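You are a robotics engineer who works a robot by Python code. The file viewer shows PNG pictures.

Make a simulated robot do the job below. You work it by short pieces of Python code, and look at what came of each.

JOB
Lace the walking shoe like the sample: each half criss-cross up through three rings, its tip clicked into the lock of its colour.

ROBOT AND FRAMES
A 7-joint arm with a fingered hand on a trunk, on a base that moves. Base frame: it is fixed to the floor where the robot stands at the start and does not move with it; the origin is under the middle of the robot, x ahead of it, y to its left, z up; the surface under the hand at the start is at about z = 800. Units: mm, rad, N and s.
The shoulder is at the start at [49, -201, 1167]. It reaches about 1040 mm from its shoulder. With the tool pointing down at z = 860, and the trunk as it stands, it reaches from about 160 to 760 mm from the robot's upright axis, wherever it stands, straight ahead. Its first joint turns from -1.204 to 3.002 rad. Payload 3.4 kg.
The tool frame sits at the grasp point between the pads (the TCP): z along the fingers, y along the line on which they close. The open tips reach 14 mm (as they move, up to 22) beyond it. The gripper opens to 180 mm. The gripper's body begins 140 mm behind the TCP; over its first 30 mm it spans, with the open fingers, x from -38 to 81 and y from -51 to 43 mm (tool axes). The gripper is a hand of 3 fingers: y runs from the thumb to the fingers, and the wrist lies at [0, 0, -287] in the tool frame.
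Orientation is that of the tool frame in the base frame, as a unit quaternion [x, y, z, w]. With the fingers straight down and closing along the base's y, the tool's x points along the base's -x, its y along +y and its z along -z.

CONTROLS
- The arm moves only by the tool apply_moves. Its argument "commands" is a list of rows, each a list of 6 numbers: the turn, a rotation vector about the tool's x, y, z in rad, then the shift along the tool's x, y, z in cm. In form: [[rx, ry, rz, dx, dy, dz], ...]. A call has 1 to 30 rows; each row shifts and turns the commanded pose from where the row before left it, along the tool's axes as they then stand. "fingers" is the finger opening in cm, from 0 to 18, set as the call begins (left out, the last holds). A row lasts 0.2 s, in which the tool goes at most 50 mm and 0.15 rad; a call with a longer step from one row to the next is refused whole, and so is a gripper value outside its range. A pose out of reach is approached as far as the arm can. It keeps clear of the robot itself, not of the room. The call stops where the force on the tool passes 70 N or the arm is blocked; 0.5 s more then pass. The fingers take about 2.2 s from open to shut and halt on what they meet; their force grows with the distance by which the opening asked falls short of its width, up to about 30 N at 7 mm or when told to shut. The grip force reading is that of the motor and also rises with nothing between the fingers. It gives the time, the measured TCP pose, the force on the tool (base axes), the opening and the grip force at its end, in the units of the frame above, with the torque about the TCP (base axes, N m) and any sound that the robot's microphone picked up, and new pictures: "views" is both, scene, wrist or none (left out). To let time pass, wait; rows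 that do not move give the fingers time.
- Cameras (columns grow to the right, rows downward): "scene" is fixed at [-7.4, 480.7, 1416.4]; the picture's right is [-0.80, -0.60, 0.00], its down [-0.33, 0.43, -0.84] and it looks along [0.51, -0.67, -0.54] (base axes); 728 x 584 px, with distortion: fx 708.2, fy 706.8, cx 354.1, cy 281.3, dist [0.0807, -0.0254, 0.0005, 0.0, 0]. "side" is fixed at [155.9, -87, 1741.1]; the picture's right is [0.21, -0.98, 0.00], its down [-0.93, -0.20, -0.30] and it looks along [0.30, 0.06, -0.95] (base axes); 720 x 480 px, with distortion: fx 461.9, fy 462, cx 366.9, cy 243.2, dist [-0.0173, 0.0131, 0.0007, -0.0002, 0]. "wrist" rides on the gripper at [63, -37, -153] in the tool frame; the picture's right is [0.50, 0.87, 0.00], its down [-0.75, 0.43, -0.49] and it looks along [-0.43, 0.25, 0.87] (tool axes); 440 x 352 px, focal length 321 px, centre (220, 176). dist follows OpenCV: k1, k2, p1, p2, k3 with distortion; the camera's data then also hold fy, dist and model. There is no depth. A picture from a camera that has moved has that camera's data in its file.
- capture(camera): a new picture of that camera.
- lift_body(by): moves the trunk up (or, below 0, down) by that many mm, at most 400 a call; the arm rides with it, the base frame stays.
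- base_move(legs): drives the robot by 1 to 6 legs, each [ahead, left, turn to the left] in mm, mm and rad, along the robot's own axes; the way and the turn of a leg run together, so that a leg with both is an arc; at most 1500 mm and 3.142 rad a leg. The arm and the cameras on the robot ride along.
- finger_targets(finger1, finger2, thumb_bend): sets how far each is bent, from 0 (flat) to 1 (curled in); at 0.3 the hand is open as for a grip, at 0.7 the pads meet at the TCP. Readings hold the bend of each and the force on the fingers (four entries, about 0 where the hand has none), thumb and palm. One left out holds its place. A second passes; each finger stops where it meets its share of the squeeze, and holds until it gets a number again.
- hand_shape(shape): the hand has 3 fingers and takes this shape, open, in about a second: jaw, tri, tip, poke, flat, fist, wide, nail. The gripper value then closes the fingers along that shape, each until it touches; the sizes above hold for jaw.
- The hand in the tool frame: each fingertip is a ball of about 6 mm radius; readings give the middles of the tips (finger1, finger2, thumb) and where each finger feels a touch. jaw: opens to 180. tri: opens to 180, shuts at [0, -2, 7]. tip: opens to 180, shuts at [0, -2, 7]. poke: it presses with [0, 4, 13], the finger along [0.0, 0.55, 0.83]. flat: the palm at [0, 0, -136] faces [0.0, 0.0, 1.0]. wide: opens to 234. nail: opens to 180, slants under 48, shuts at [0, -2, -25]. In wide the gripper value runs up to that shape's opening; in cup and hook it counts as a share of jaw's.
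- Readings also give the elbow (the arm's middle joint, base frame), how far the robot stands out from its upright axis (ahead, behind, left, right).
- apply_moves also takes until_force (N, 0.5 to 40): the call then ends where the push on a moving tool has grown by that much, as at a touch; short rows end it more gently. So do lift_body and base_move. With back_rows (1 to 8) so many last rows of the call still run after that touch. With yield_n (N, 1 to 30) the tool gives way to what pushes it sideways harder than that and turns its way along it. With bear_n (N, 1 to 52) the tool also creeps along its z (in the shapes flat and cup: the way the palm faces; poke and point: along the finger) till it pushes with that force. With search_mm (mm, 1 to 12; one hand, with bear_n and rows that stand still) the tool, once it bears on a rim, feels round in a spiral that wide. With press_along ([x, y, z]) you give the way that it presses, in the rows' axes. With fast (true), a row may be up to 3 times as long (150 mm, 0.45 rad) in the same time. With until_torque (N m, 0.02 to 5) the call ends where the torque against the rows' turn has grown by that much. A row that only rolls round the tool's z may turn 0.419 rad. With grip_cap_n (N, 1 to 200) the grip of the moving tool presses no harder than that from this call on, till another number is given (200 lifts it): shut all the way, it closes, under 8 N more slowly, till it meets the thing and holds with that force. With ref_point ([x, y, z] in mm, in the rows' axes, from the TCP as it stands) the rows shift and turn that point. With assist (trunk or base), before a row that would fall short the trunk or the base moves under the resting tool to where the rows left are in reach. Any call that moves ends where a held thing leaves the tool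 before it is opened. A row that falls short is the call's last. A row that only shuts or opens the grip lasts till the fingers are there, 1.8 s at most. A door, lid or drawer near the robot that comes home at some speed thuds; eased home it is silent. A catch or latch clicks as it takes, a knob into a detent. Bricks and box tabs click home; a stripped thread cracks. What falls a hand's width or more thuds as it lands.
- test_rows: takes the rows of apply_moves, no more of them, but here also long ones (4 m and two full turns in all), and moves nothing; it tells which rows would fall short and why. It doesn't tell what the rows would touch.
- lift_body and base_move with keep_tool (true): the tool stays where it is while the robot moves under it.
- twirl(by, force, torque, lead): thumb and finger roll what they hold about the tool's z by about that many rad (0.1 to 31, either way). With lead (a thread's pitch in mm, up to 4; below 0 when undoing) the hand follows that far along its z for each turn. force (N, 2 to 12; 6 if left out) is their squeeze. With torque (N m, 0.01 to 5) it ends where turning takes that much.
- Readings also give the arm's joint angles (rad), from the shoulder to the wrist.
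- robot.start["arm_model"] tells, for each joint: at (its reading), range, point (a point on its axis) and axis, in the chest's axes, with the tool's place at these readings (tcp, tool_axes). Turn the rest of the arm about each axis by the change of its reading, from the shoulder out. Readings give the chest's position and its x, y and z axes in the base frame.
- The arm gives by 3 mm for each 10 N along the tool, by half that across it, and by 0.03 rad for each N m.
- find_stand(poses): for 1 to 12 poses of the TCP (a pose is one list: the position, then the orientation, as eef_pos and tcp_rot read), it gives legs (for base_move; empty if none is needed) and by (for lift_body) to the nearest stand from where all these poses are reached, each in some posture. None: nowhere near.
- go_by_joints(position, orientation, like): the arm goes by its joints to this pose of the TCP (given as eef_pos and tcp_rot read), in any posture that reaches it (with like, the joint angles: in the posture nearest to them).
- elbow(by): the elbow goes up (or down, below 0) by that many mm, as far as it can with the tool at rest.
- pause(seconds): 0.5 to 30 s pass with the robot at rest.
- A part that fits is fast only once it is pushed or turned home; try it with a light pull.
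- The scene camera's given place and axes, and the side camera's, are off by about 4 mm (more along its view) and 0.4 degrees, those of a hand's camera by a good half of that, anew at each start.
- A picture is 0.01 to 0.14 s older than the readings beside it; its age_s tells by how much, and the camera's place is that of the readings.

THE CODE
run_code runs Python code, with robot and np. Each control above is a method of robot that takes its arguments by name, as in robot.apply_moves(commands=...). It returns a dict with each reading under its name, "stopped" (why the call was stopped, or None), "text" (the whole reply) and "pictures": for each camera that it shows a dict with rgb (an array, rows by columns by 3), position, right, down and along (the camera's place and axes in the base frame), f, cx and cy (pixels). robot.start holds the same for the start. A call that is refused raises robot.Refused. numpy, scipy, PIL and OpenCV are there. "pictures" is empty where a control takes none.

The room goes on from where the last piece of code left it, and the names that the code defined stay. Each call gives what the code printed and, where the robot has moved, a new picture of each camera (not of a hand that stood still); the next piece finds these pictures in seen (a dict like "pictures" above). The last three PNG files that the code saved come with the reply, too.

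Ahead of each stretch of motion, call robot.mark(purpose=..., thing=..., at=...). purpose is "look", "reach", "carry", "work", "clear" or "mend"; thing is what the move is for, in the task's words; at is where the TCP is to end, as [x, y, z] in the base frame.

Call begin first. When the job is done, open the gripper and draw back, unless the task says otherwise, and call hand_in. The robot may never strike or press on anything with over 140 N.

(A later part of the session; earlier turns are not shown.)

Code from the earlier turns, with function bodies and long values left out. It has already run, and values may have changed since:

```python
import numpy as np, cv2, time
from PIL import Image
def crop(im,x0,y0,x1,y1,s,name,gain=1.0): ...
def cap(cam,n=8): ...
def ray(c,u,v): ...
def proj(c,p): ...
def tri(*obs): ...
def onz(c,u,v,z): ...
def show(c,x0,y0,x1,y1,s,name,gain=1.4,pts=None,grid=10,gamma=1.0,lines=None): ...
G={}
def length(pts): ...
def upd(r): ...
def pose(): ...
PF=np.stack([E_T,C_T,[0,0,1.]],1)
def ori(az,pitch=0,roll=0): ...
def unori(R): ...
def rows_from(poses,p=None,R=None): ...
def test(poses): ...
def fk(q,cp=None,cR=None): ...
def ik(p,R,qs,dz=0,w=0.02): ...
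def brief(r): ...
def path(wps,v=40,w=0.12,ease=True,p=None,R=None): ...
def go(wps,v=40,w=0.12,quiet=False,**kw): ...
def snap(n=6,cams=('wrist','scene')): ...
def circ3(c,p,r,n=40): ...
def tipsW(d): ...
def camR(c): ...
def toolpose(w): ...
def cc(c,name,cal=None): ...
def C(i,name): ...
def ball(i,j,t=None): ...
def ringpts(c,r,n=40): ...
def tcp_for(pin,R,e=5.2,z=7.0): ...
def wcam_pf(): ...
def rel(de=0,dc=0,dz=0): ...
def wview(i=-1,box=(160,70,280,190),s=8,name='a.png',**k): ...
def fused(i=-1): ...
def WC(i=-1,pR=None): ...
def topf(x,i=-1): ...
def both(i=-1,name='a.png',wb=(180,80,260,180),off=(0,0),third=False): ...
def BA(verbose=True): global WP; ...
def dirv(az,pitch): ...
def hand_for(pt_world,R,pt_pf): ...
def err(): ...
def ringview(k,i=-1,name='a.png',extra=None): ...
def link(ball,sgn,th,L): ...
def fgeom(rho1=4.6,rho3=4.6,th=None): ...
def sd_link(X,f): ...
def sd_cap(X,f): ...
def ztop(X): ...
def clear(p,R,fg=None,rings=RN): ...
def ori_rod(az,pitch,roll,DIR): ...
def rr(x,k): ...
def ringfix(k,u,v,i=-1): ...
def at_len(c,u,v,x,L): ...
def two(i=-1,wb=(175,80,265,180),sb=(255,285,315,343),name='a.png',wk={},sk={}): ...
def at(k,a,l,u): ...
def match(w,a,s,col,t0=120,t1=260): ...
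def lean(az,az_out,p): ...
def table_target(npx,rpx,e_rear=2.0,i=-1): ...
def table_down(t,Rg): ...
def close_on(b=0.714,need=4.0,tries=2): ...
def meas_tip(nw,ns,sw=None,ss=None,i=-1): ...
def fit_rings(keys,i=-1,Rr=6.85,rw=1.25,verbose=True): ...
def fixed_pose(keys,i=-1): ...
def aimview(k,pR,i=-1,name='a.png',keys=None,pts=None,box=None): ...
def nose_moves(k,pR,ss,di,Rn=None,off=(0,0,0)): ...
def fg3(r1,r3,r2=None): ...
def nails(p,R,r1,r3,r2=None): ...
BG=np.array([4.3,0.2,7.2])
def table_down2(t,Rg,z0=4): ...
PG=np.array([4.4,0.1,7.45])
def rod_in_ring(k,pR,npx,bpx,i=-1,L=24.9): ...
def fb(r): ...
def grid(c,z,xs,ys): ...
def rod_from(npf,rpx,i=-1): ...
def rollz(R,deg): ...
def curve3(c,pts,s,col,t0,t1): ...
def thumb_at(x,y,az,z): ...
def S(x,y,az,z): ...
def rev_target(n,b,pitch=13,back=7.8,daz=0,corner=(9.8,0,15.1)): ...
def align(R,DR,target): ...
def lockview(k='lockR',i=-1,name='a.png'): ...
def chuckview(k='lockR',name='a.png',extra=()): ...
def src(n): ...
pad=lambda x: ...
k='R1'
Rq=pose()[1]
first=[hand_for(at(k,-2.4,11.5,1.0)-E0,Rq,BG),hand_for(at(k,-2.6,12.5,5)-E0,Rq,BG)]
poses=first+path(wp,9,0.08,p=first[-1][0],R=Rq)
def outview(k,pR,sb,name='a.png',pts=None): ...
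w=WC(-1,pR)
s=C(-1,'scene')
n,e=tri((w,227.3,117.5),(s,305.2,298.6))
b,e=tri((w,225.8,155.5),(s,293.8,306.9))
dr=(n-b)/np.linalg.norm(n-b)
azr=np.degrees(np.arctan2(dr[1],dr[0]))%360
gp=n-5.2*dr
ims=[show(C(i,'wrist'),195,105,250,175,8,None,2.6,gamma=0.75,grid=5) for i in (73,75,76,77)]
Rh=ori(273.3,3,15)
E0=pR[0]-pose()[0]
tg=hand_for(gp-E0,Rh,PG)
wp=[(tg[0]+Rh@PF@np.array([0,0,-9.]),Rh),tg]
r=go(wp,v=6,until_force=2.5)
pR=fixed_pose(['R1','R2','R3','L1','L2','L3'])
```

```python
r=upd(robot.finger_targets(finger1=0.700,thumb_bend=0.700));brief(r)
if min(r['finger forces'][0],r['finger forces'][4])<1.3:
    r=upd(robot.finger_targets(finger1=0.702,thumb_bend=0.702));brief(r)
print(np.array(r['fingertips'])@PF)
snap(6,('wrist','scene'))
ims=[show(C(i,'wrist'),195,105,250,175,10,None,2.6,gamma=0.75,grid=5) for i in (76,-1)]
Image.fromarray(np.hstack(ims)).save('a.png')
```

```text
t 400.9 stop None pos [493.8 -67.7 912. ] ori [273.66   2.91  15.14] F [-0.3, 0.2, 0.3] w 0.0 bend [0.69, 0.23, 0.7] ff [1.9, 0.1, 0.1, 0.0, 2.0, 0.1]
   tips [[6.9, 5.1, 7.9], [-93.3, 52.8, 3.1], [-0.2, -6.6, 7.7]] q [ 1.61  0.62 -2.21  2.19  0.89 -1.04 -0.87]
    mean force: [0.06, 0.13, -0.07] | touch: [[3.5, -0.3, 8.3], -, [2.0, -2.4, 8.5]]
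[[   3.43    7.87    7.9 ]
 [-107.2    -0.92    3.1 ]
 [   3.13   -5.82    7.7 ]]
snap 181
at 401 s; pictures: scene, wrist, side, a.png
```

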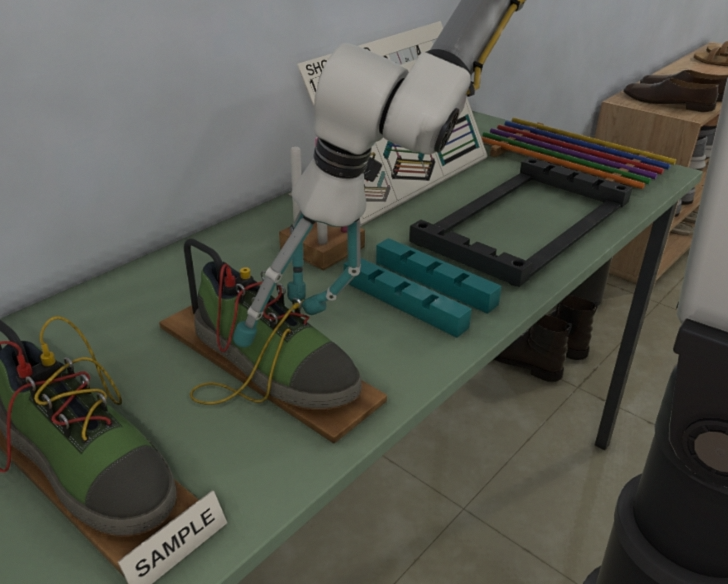

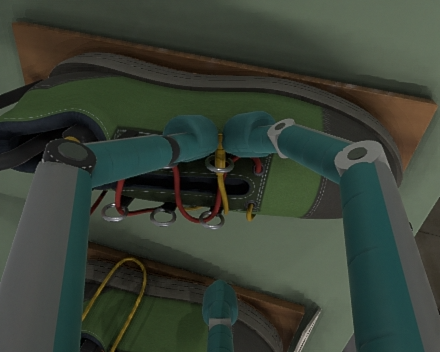

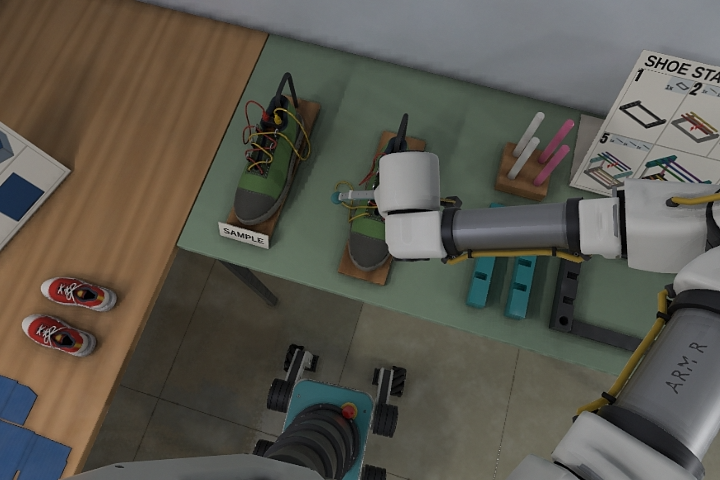

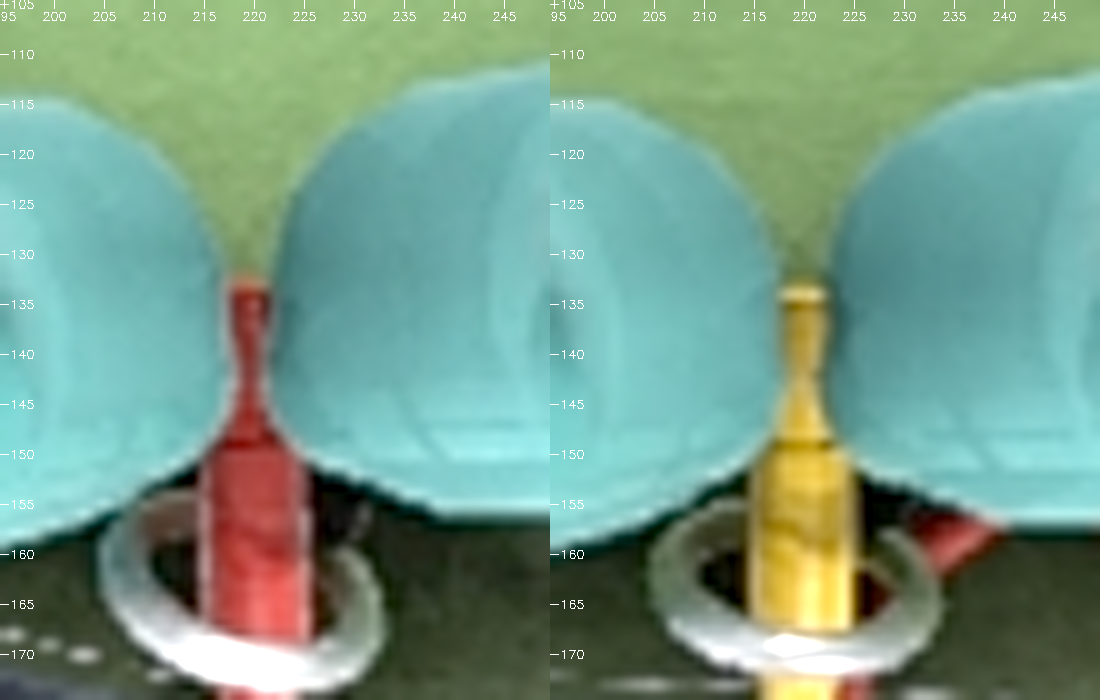

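```python
p,R=pose();Rl=ori(223)
first=[(p+3*dr+[0,0,0.7],R),(p+9*dr+[0,0,1.7],R)]
wp=[(p+22*dr+[0,0,7],ori(272,8,13)),(np.array([488,-132,942.]),ori(260,12,6)),(np.array([452,-182,930.]),ori(240,6,0)),(np.array([431,-190,880.]),ori(226,2,0)),(np.array([426,-190,832.]),Rl)]
poses=first+path(wp,30,0.12,p=first[-1][0],R=R)+[(np.array([425.3,-190.6,822.]),Rl),(np.array([424.8,-191.2,817.8]),Rl)]
for p_,R_ in poses:
    f2=p_+R_@PF@np.array([-107,0,3.]);print(np.round(p_),np.round(f2),np.round(rr(f2,'R1')),round(float(f2[2]-ztop(f2[None])[0])) if abs(rr(f2,'R1')[1]-21)<50 else '')
test(poses)
```

```text
[494. -71. 913.] [488.  36. 915.] [-13.  95.   9.] 
[494. -77. 913.] [488.  30. 916.] [-12.  89.  10.] 
[495. -84. 916.] [491.  23. 924.] [-10.  82.  18.] 
[ 493. -103.  925.] [497.   3. 940.] [-2. 63. 34.] 78
[ 489. -123.  937.] [504. -19. 955.] [ 6. 41. 49.] 61
[ 481. -141.  940.] [507. -39. 957.] [11. 22. 51.] 56
[ 470. -157.  936.] [507. -57. 950.] [12.  3. 44.] 53
[ 459. -173.  932.] [506. -77. 943.] [ 13. -17.  37.] 67
[ 448. -183.  921.] [506. -93. 928.] [ 14. -33.  22.] 
[ 439. -187.  898.] [ 506. -104.  902.] [ 15. -43.  -4.] 
[ 430. -190.  875.] [ 505. -113.  875.] [ 15. -53. -31.] 
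[ 427. -190.  846.] [ 505. -116.  844.] [ 14. -55. -62.] 
[ 426. -190.  832.] [ 504. -117.  829.] [ 14. -57. -77.] 
[ 425. -191.  822.] [ 504. -118.  819.] [ 13. -57. -87.] 
[ 425. -191.  818.] [ 503. -118.  815.] [ 13. -58. -91.] 
every row is in reach
fingertips at the last pose, as now bent (base frame): [[416.0, -188.0, 809.0], [503.0, -119.0, 813.0], [425.0, -199.0, 809.0]]
at 401 s; pictures: scene, wrist, side
```

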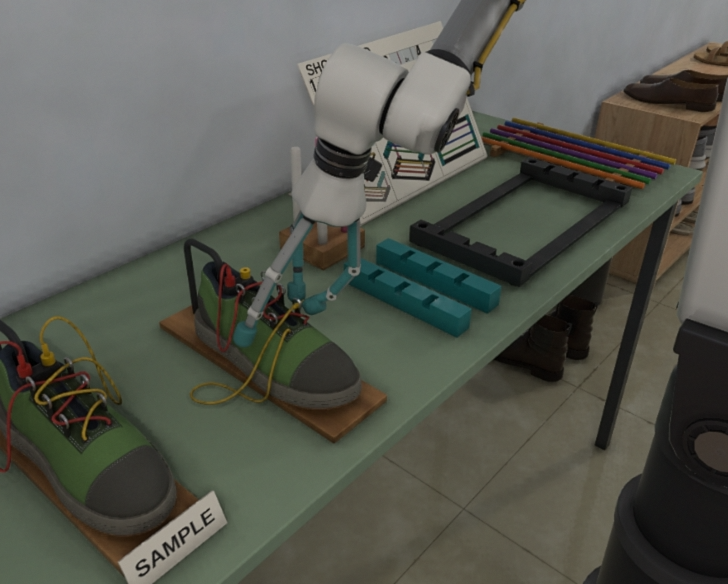

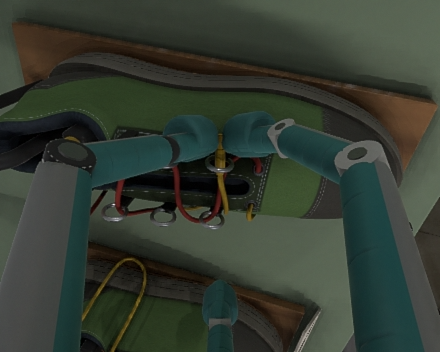

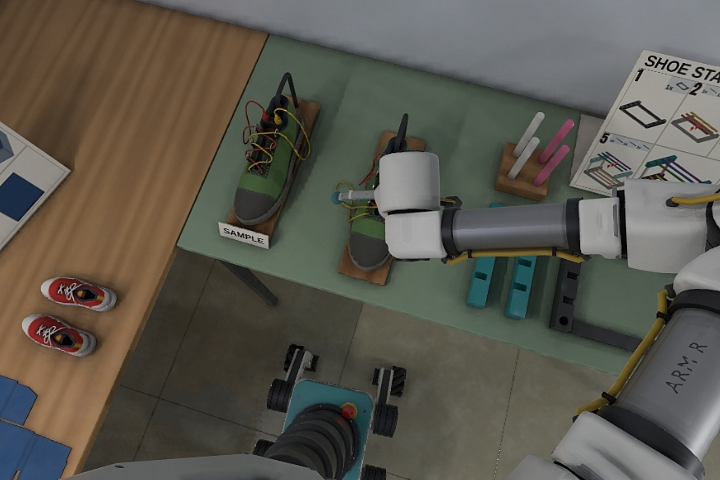

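```python
robot.mark(purpose='carry',thing='yellow lace through the first right ring',at=[float(x) for x in poses[-1][0]])
r=upd(robot.apply_moves(commands=rows_from(poses)));brief(r)
snap(4,('wrist','scene'))
both(wb=(180,100,260,200))
```

```text
t 404.4 stop None pos [ 423.1 -191.2  817.1] ori [222.86  -0.23   0.12] F [0.1, -0.6, -1.2] w 0.0 bend [0.69, 0.23, 0.7] ff [2.0, 0.0, 0.0, 0.1, 2.2, 0.1]
   tips [[6.8, 3.7, 7.8], [-93.3, 52.8, 3.1], [-0.2, -6.6, 7.7]] q [ 1.42  0.83 -2.18  2.11  1.04 -1.04 -0.34]
    touch: [[4.3, -0.4, 8.3], -, [2.9, -2.5, 7.3]] | joints allow a turn about the tool's z of: [3.491, -2.793]
snap 182
at 404 s; pictures: scene, wrist, side, a.png
```

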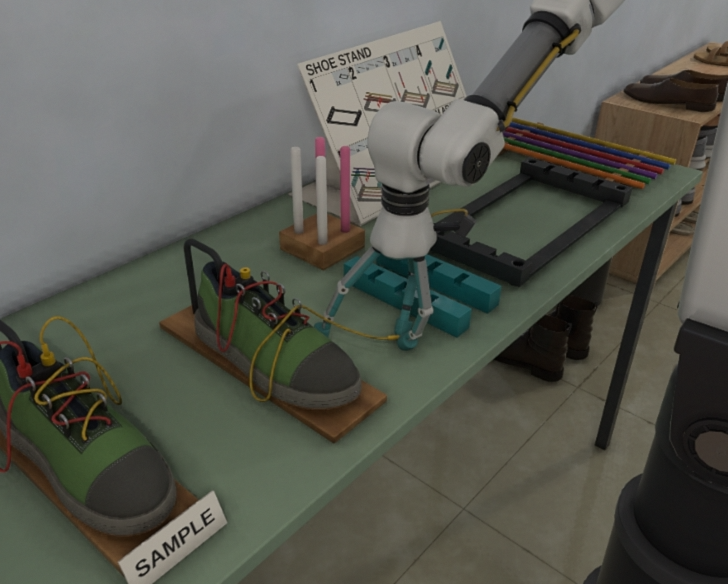

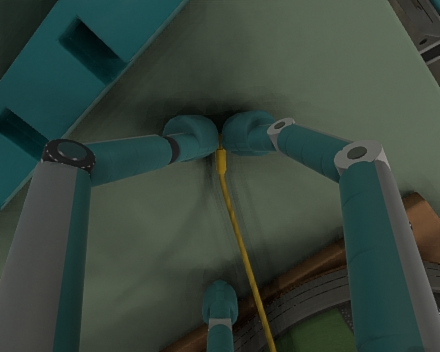

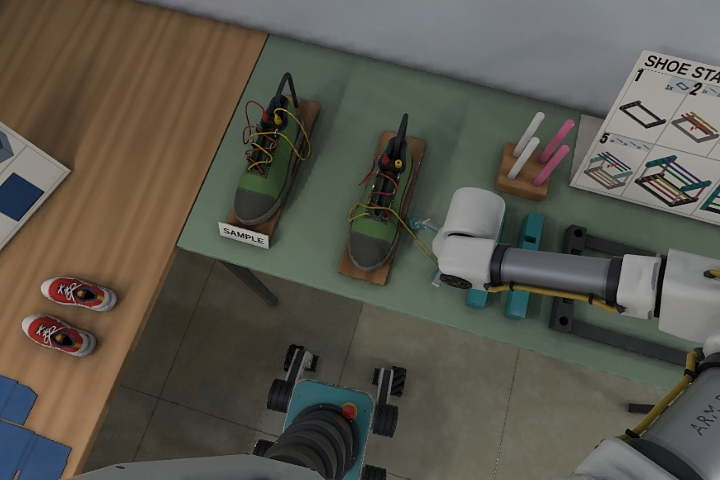

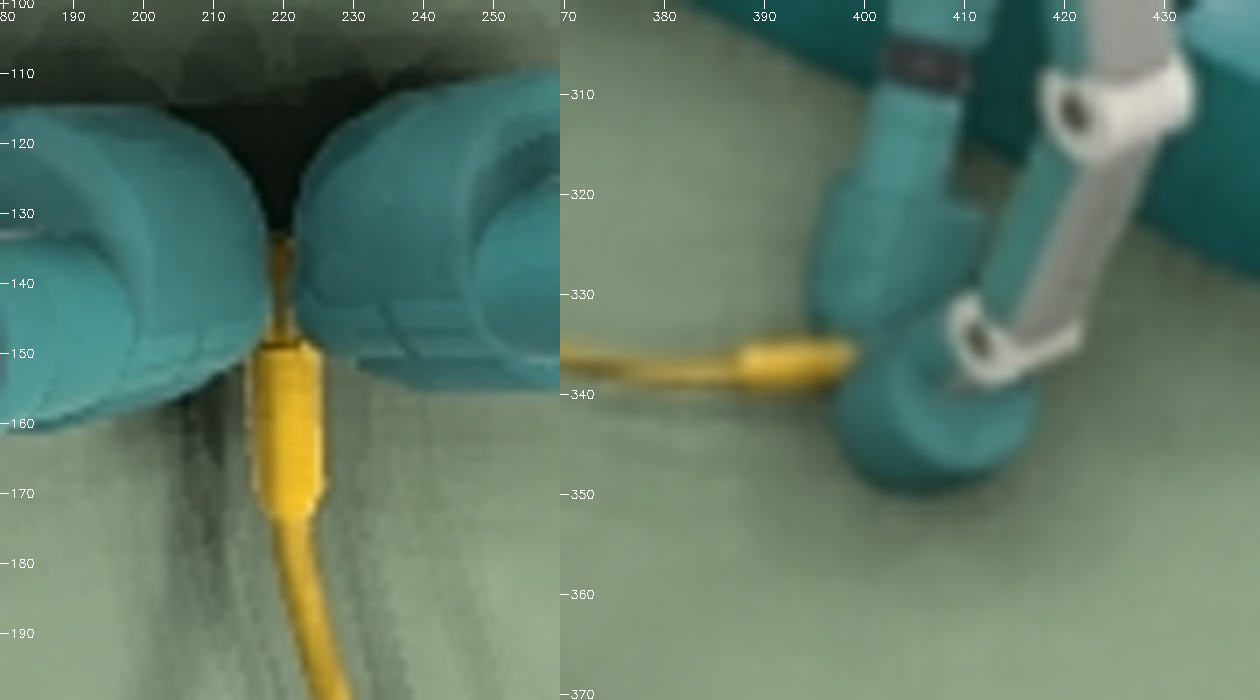

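```python
robot.mark(purpose='reach',thing='yellow tip by its sleeve',at=[436.,-178.,815.])
r=upd(robot.finger_targets(finger1=0.665,thumb_bend=0.665));brief(r)
snap(6,('wrist','scene'))
both(wb=(180,100,260,210))
```

```text
t 405.8 stop None pos [ 423.  -191.1  817.1] ori [222.86  -0.16   0.02] F [-0.1, -0.3, -0.8] w 7.4 bend [0.66, 0.23, 0.69] ff [0.0, 0.1, 0.1, 0.0, 0.0, 0.0]
   tips [[12.1, 7.5, 7.9], [-93.3, 52.8, 3.1], [0.4, -10.5, 8.0]] q [ 1.42  0.83 -2.18  2.11  1.04 -1.04 -0.34]
    mean force: [0.0, 0.17, 0.05]
snap 183
at 406 s; pictures: scene, wrist, side, a.png
```

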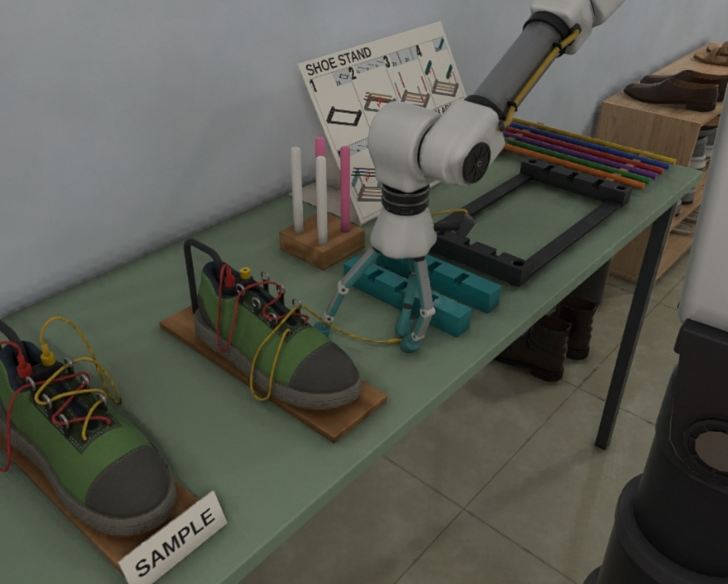

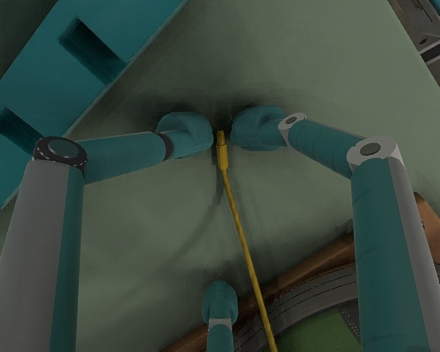

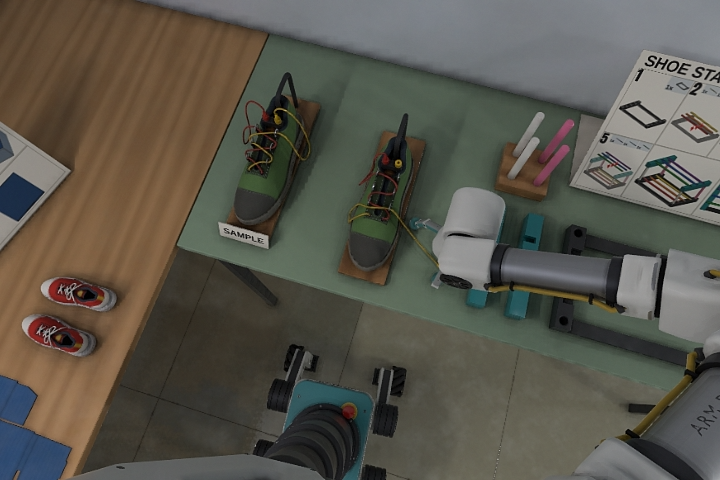

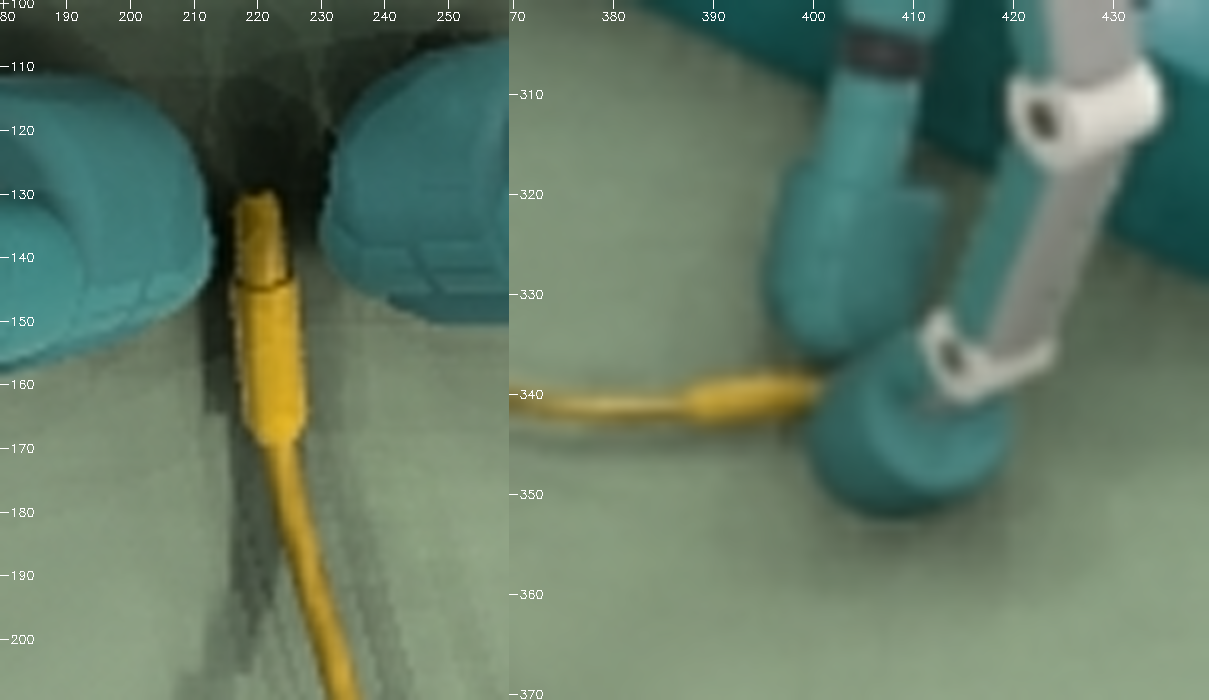

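```python
x,e=tri((WC(),223.3,169.5),(C(-1,'scene'),387,341));print('rear',x,e)
t,Rg=table_target((219.6,129.3),(223.3,169.5))
Rg=ori(unori(Rg)[0],0,-0.8)
robot.mark(purpose='reach',thing='yellow tip by its sleeve',at=[float(x) for x in t])
poses=path([(t+[0,0,2.6],Rg)],7,0.05)+[(t+[0,0,z],Rg) for z in (1.5,0.7,0,-0.7,-1.4,-2.1,-2.8)]
r=upd(robot.apply_moves(commands=rows_from(poses),until_force=1.8,grip_cap_n=12));brief(r)
f=r['finger forces'][0]+r['finger forces'][4]
if f>0.7:
    p,R=pose();r=upd(robot.apply_moves(commands=rows_from([(p+[0,0,min(0.4*f,1.5)],R)]*2)));brief(r)
snap(6,('wrist','scene'));print(fused()[0])
wview(box=(180,85,260,185),s=9,pts=np.array([[219.2,97.5],[219.2,141.5]]));
```

```text
rear [ 433.35 -177.24  803.06] [0.1, 0.1]
tip length 25.5 az 227.7 tcp [ 434.77 -176.11  815.2 ]
t 408.7 stop stopped in row 11: the force on the tool changed by as much as was asked; the commanded pose now lies on the row's line, as far along as the tool got pos [ 435.4 -176.7  816.2] ori [227.83  -0.05  -0.48] F [-1.0, -0.7, 1.9] w 11.1 bend [0.66, 0.23, 0.67] ff [0.6, 0.0, 0.0, 0.1, 2.6, 0.0]
   tips [[14.2, 7.2, 8.4], [-93.3, 52.8, 3.1], [-0.4, -15.5, 7.5]] q [ 1.43  0.79 -2.17  2.06  1.1  -1.02 -0.44]
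    touch: [[13.6, 7.8, 14.9], -, [-1.7, -17.2, 14.8]] | joints allow a turn about the tool's z of: [3.665, -2.618] | stopped in row 11: the force on the tool changed by as much as was asked; the commanded pose now lies on the row's line, as far along as the tool got
t 409.4 stop stopped in row 2: the held thing left the tool; the commanded pose is now the measured one pos [ 436.7 -177.8  814.3] ori [227.95  -0.07  -0.64] F [-0.2, 0.3, 0.2] w 13.2 bend [0.66, 0.23, 0.65] ff [0.0, 0.1, 0.0, 0.0, 0.1, 0.0]
   tips [[13.3, 8.2, 7.3], [-93.3, 52.8, 3.1], [0.8, -17.0, 6.9]] q [ 1.43  0.79 -2.17  2.06  1.1  -1.02 -0.45]
    joints allow a turn about the tool's z of: [3.665, -2.618] | stopped in row 2: the held thing left the tool; the commanded pose is now the measured one
snap 184
[ 436.92 -176.87  814.1 ]
at 409 s; pictures: scene, wrist, side, a.png
```

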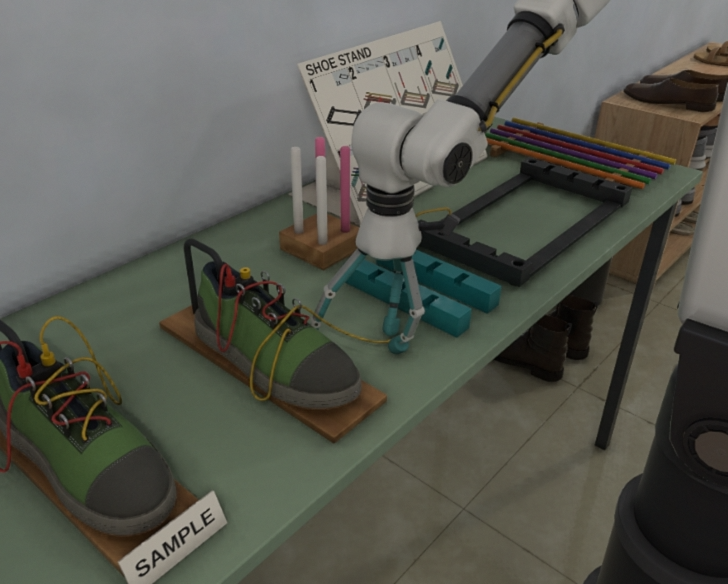

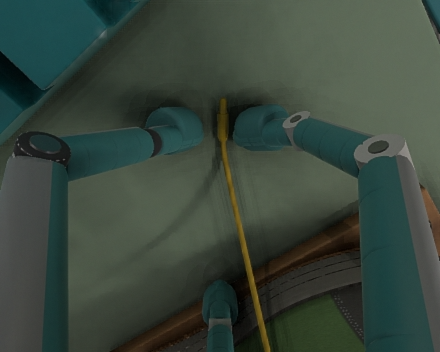

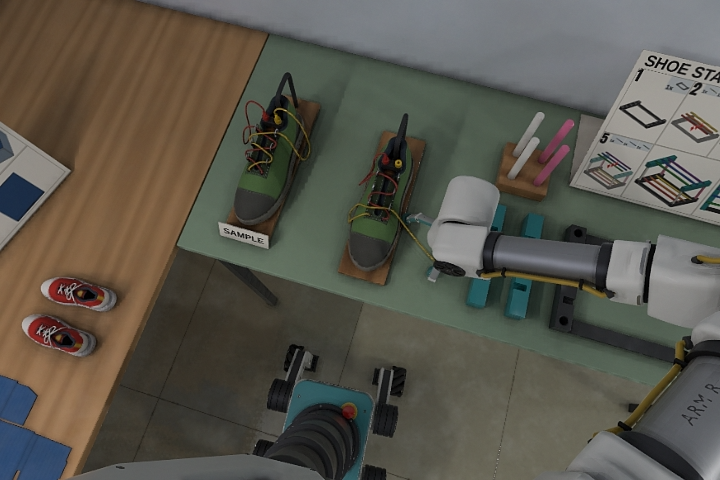

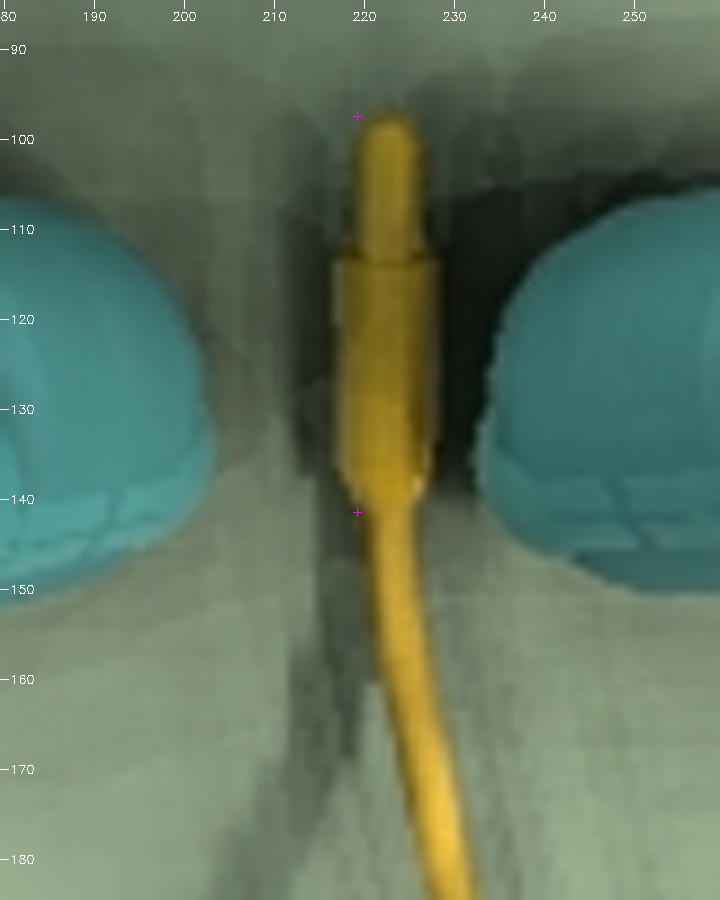

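```python
p,R=pose();c_=R@PF@np.array([0,1.6,0]);c_[2]=0
poses=[(p+c_+[0,0,z],R) for z in (0.5,0.0,-0.5,-1.0,-1.5,-2.0,-2.5)]
r=upd(robot.apply_moves(commands=rows_from(poses),until_force=1.2));brief(r)
snap(6,('wrist',));print(fused()[0])
wview(box=(180,85,260,185),s=9,pts=np.array([[219.2,97.5],[219.2,141.5]]));
```

```text
t 411.2 stop stopped in row 6: the force on the tool changed by as much as was asked; the commanded pose now lies on the row's line, as far along as the tool got pos [ 435.3 -176.1  814.2] ori [227.83  -0.05  -0.48] F [0.0, -0.5, 1.0] w 11.4 bend [0.66, 0.23, 0.67] ff [0.0, 0.0, 0.1, 0.0, 1.1, 0.0]
   tips [[13.3, 8.2, 7.3], [-93.3, 52.8, 3.1], [-0.3, -15.0, 7.2]] q [ 1.42  0.79 -2.17  2.06  1.1  -1.02 -0.44]
    touch: [-, -, [-2.0, -15.8, 14.1]] | joints allow a turn about the tool's z of: [3.665, -2.618] | stopped in row 6: the force on the tool changed by as much as was asked; the commanded pose now lies on the row's line, as far along as the tool got
snap 185
[ 434.83 -175.96  814.41]
at 411 s; pictures: scene, wrist, side, a.png
```

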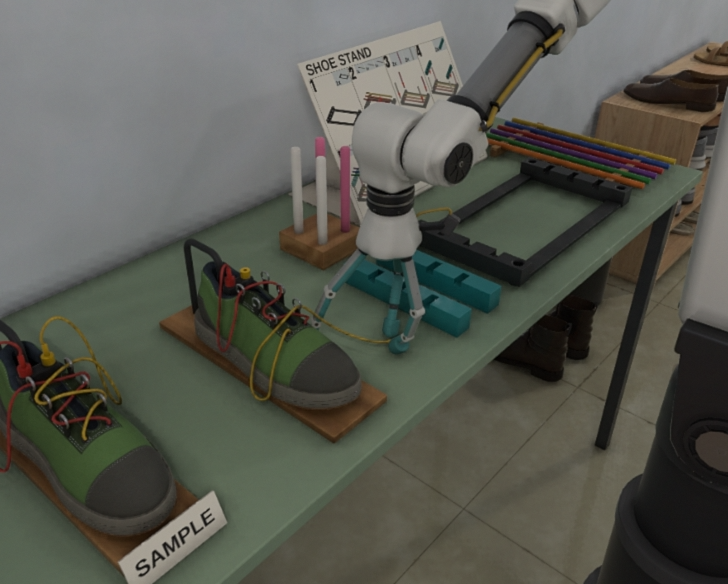

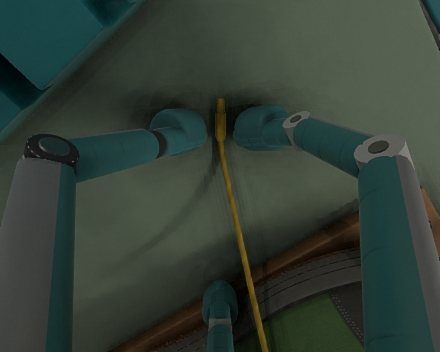

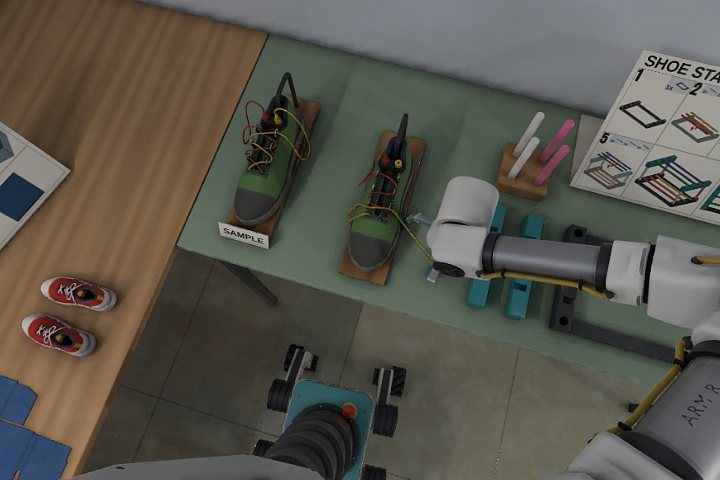

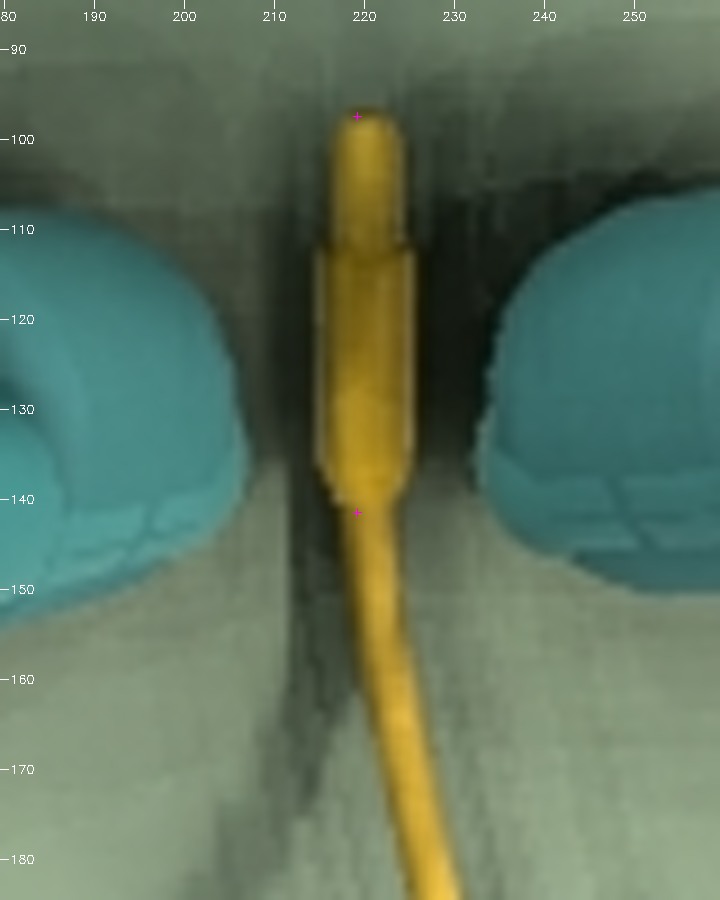

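```python
p,R=pose();e_=R@PF@np.array([0.5,0.1,0]);e_[2]=0.45
r=upd(robot.apply_moves(commands=rows_from([(p+e_,R)]*2)));brief(r)
if r['finger forces'][0]+r['finger forces'][4]<0.7:
    r=upd(robot.finger_targets(finger1=0.715,thumb_bend=0.715));brief(r);print(np.array(r['fingertips'])@PF)
snap(4,('wrist',))
ims=[show(C(i,'wrist'),190,85,250,175,8,None,2.2,gamma=.85,grid=5) for i in (172,-1)]
Image.fromarray(np.hstack(ims)).save('a.png')
```

```text
t 412.2 stop None pos [ 434.9 -176.4  814.6] ori [227.83  -0.05  -0.48] F [-0.6, -1.1, 0.7] w 11.3 bend [0.66, 0.23, 0.67] ff [0.1, 0.0, 0.0, 0.1, 0.0, 0.1]
   tips [[13.3, 8.2, 7.3], [-93.3, 52.8, 3.1], [0.1, -13.8, 8.2]] q [ 1.42  0.79 -2.17  2.06  1.09 -1.02 -0.44]
    joints allow a turn about the tool's z of: [3.665, -2.618]
t 413.5 stop None pos [ 435.  -176.2  814.4] ori [227.83  -0.07  -0.64] F [0.4, 0.7, 0.7] w 0.0 bend [0.7, 0.23, 0.71] ff [5.9, 0.0, 0.0, 0.0, 4.9, 0.0]
   tips [[4.6, 4.1, 7.0], [-93.3, 52.8, 3.1], [-0.5, -2.9, 5.8]] q [ 1.42  0.79 -2.17  2.06  1.1  -1.02 -0.44]
    mean force: [-0.13, -0.38, 0.87] | touch: [[4.9, 0.0, 12.2], -, [2.2, -1.3, 10.0]]
[[   1.93    5.85    7.  ]
 [-107.2    -0.92    3.1 ]
 [   1.02   -2.76    5.8 ]]
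snap 186
at 414 s; pictures: scene, wrist, side, a.png
```

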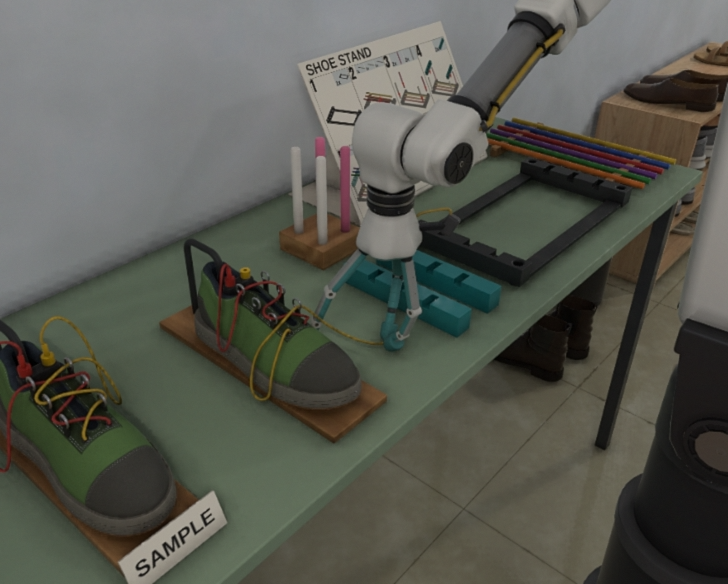

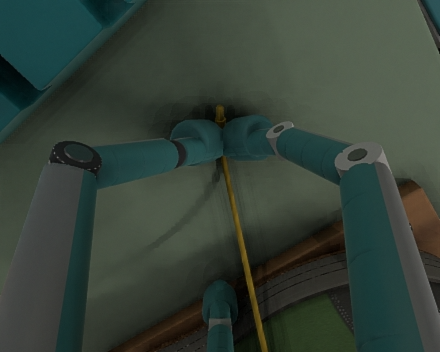

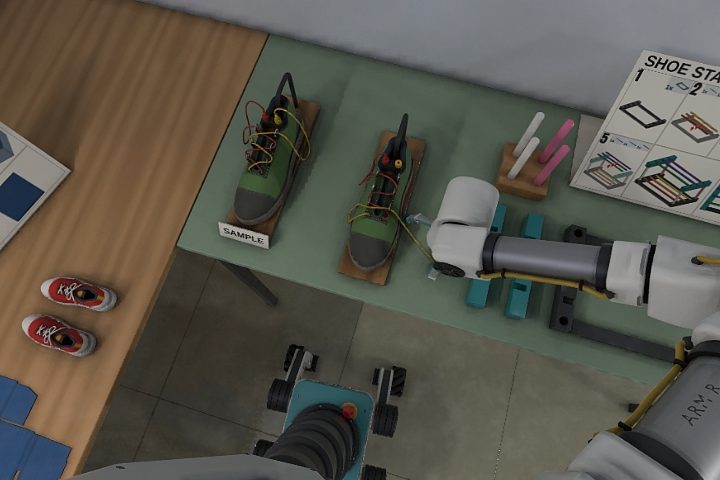

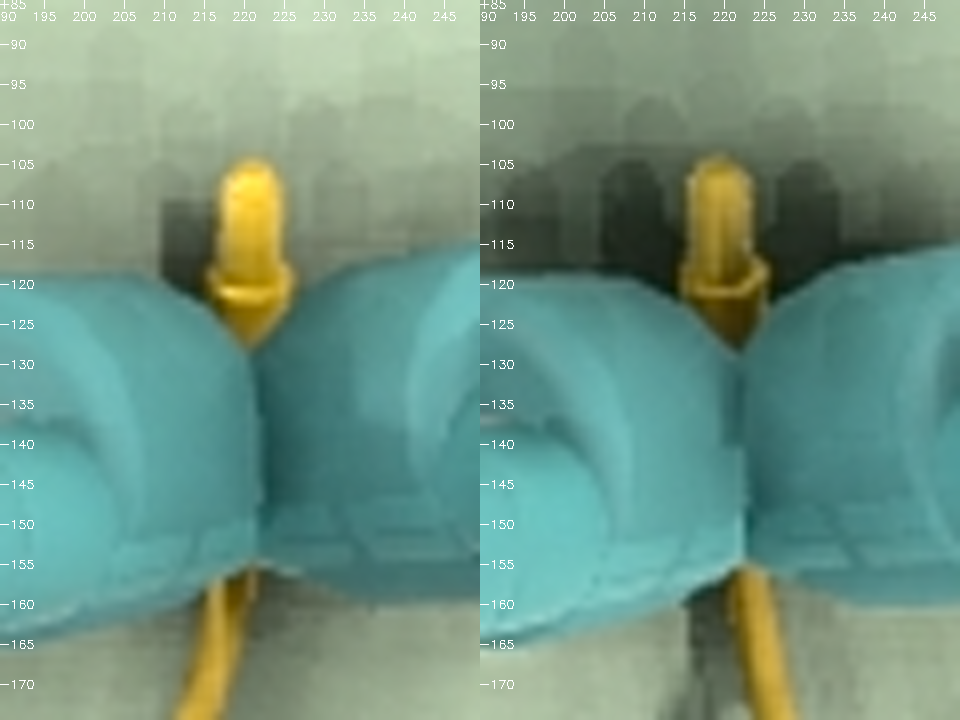

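```python
p,R=pose()
top=np.array([474,-232,1232.])
wp=[(p+[0,0,25],R),(np.array([445,-185,930.]),ori(230)),(top,ori(218,-8,0))]
poses=[(p+[0,0,3],R)]+path(wp,30,0.1,p=p+[0,0,3],R=R)
print(np.linalg.norm(top-G['R1']),len(poses));test(poses)
robot.mark(purpose='work',thing='yellow lace, drawing it snug through the first right ring',at=[float(x) for x in top])
r=upd(robot.apply_moves(commands=rows_from(poses)));brief(r);print(np.array(r['fingertips'])@PF)
snap(6,('wrist','scene','side'));print(np.linalg.norm(fused()[0]-G['R1']))
a=show(C(-1,'scene'),235,265,345,365,8,None,1.7,gamma=.9);b=wview(name=None,box=(185,85,255,185),s=8)
Image.fromarray(np.hstack([a,b])).save('a.png')
```

```text
369.28139886660705 17
every row is in reach
fingertips at the last pose, as now bent (base frame): [[469.0, -229.0, 1226.0], [558.0, -167.0, 1215.0], [474.0, -235.0, 1227.0]]
t 417.7 stop None pos [ 472.8 -232.  1231.8] ori [217.95  -8.14  -0.23] F [0.2, 0.1, 0.3] w 0.0 bend [0.7, 0.23, 0.71] ff [7.0, 0.0, 0.1, 0.1, 6.0, 0.1]
   tips [[5.2, 3.2, 7.0], [-93.3, 52.8, 3.1], [-0.5, -2.9, 5.8]] q [ 2.14  0.87 -1.82  2.01  2.03 -1.72 -0.6 ]
    touch: [[4.3, -0.1, 12.1], -, [3.2, -3.8, 10.7]] | joints allow a turn about the tool's z of: [3.84, -2.443]
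[[   2.9     5.37    7.  ]
 [-107.2    -0.92    3.1 ]
 [   1.02   -2.76    5.8 ]]
snap 187
369.63151294145746
at 418 s; pictures: scene, wrist, side, a.png
```

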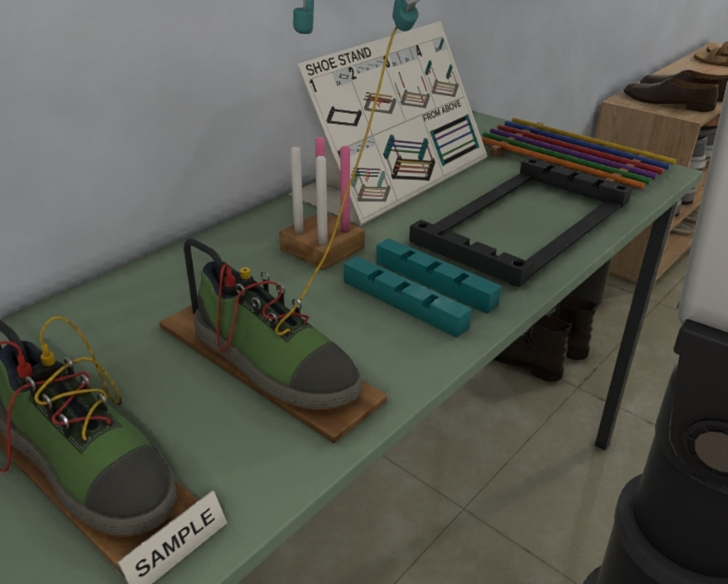

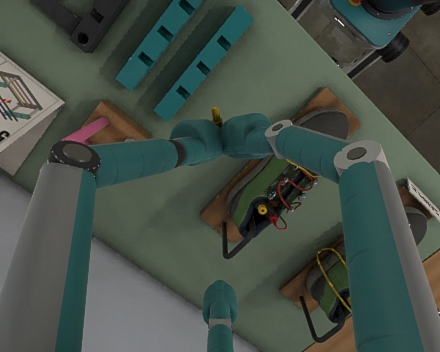

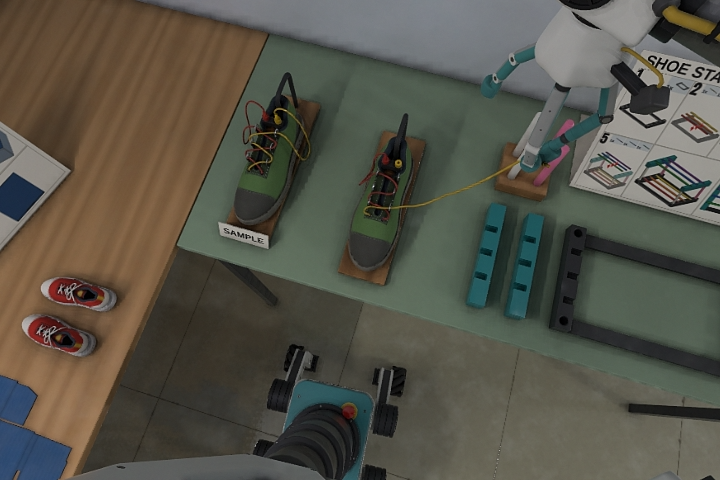

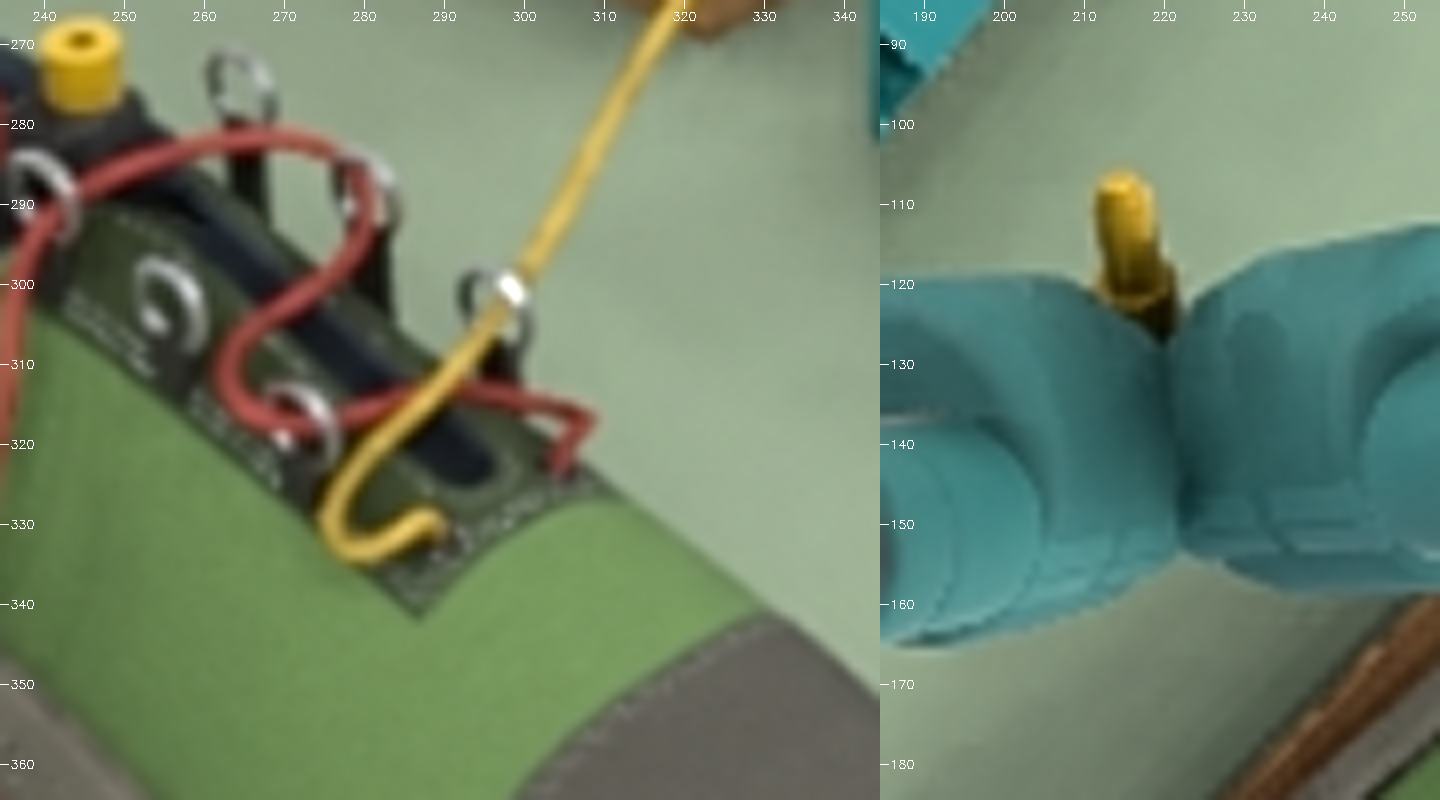

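```python
p,R=pose();u=(p-G['R1']);u/=np.linalg.norm(u)
r=go([(p+22*u,ori(224,-12,0))],v=9,quiet=True);print(np.array(r['fingertips'])@PF,r['finger forces'])
snap(6,('wrist','scene','side'));print(np.linalg.norm(fused()[0]-G['R1']))
a=show(C(-1,'scene'),235,265,345,365,8,None,1.7,gamma=.9);b=wview(name=None,box=(185,85,255,185),s=8)
Image.fromarray(np.hstack([a,b])).save('a.png')
show(C(-1,'side'),355,150,420,230,10,'b.png',1.8,gamma=.9);
```

```text
[[   2.9     5.37    7.  ]
 [-107.2    -0.92    3.1 ]
 [   1.02   -2.76    5.8 ]] [6.9, 0.0, 0.0, 0.0, 6.2, 0.0]
snap 188
391.5268936106564
at 419 s; pictures: scene, wrist, side, a.png, b.png
```

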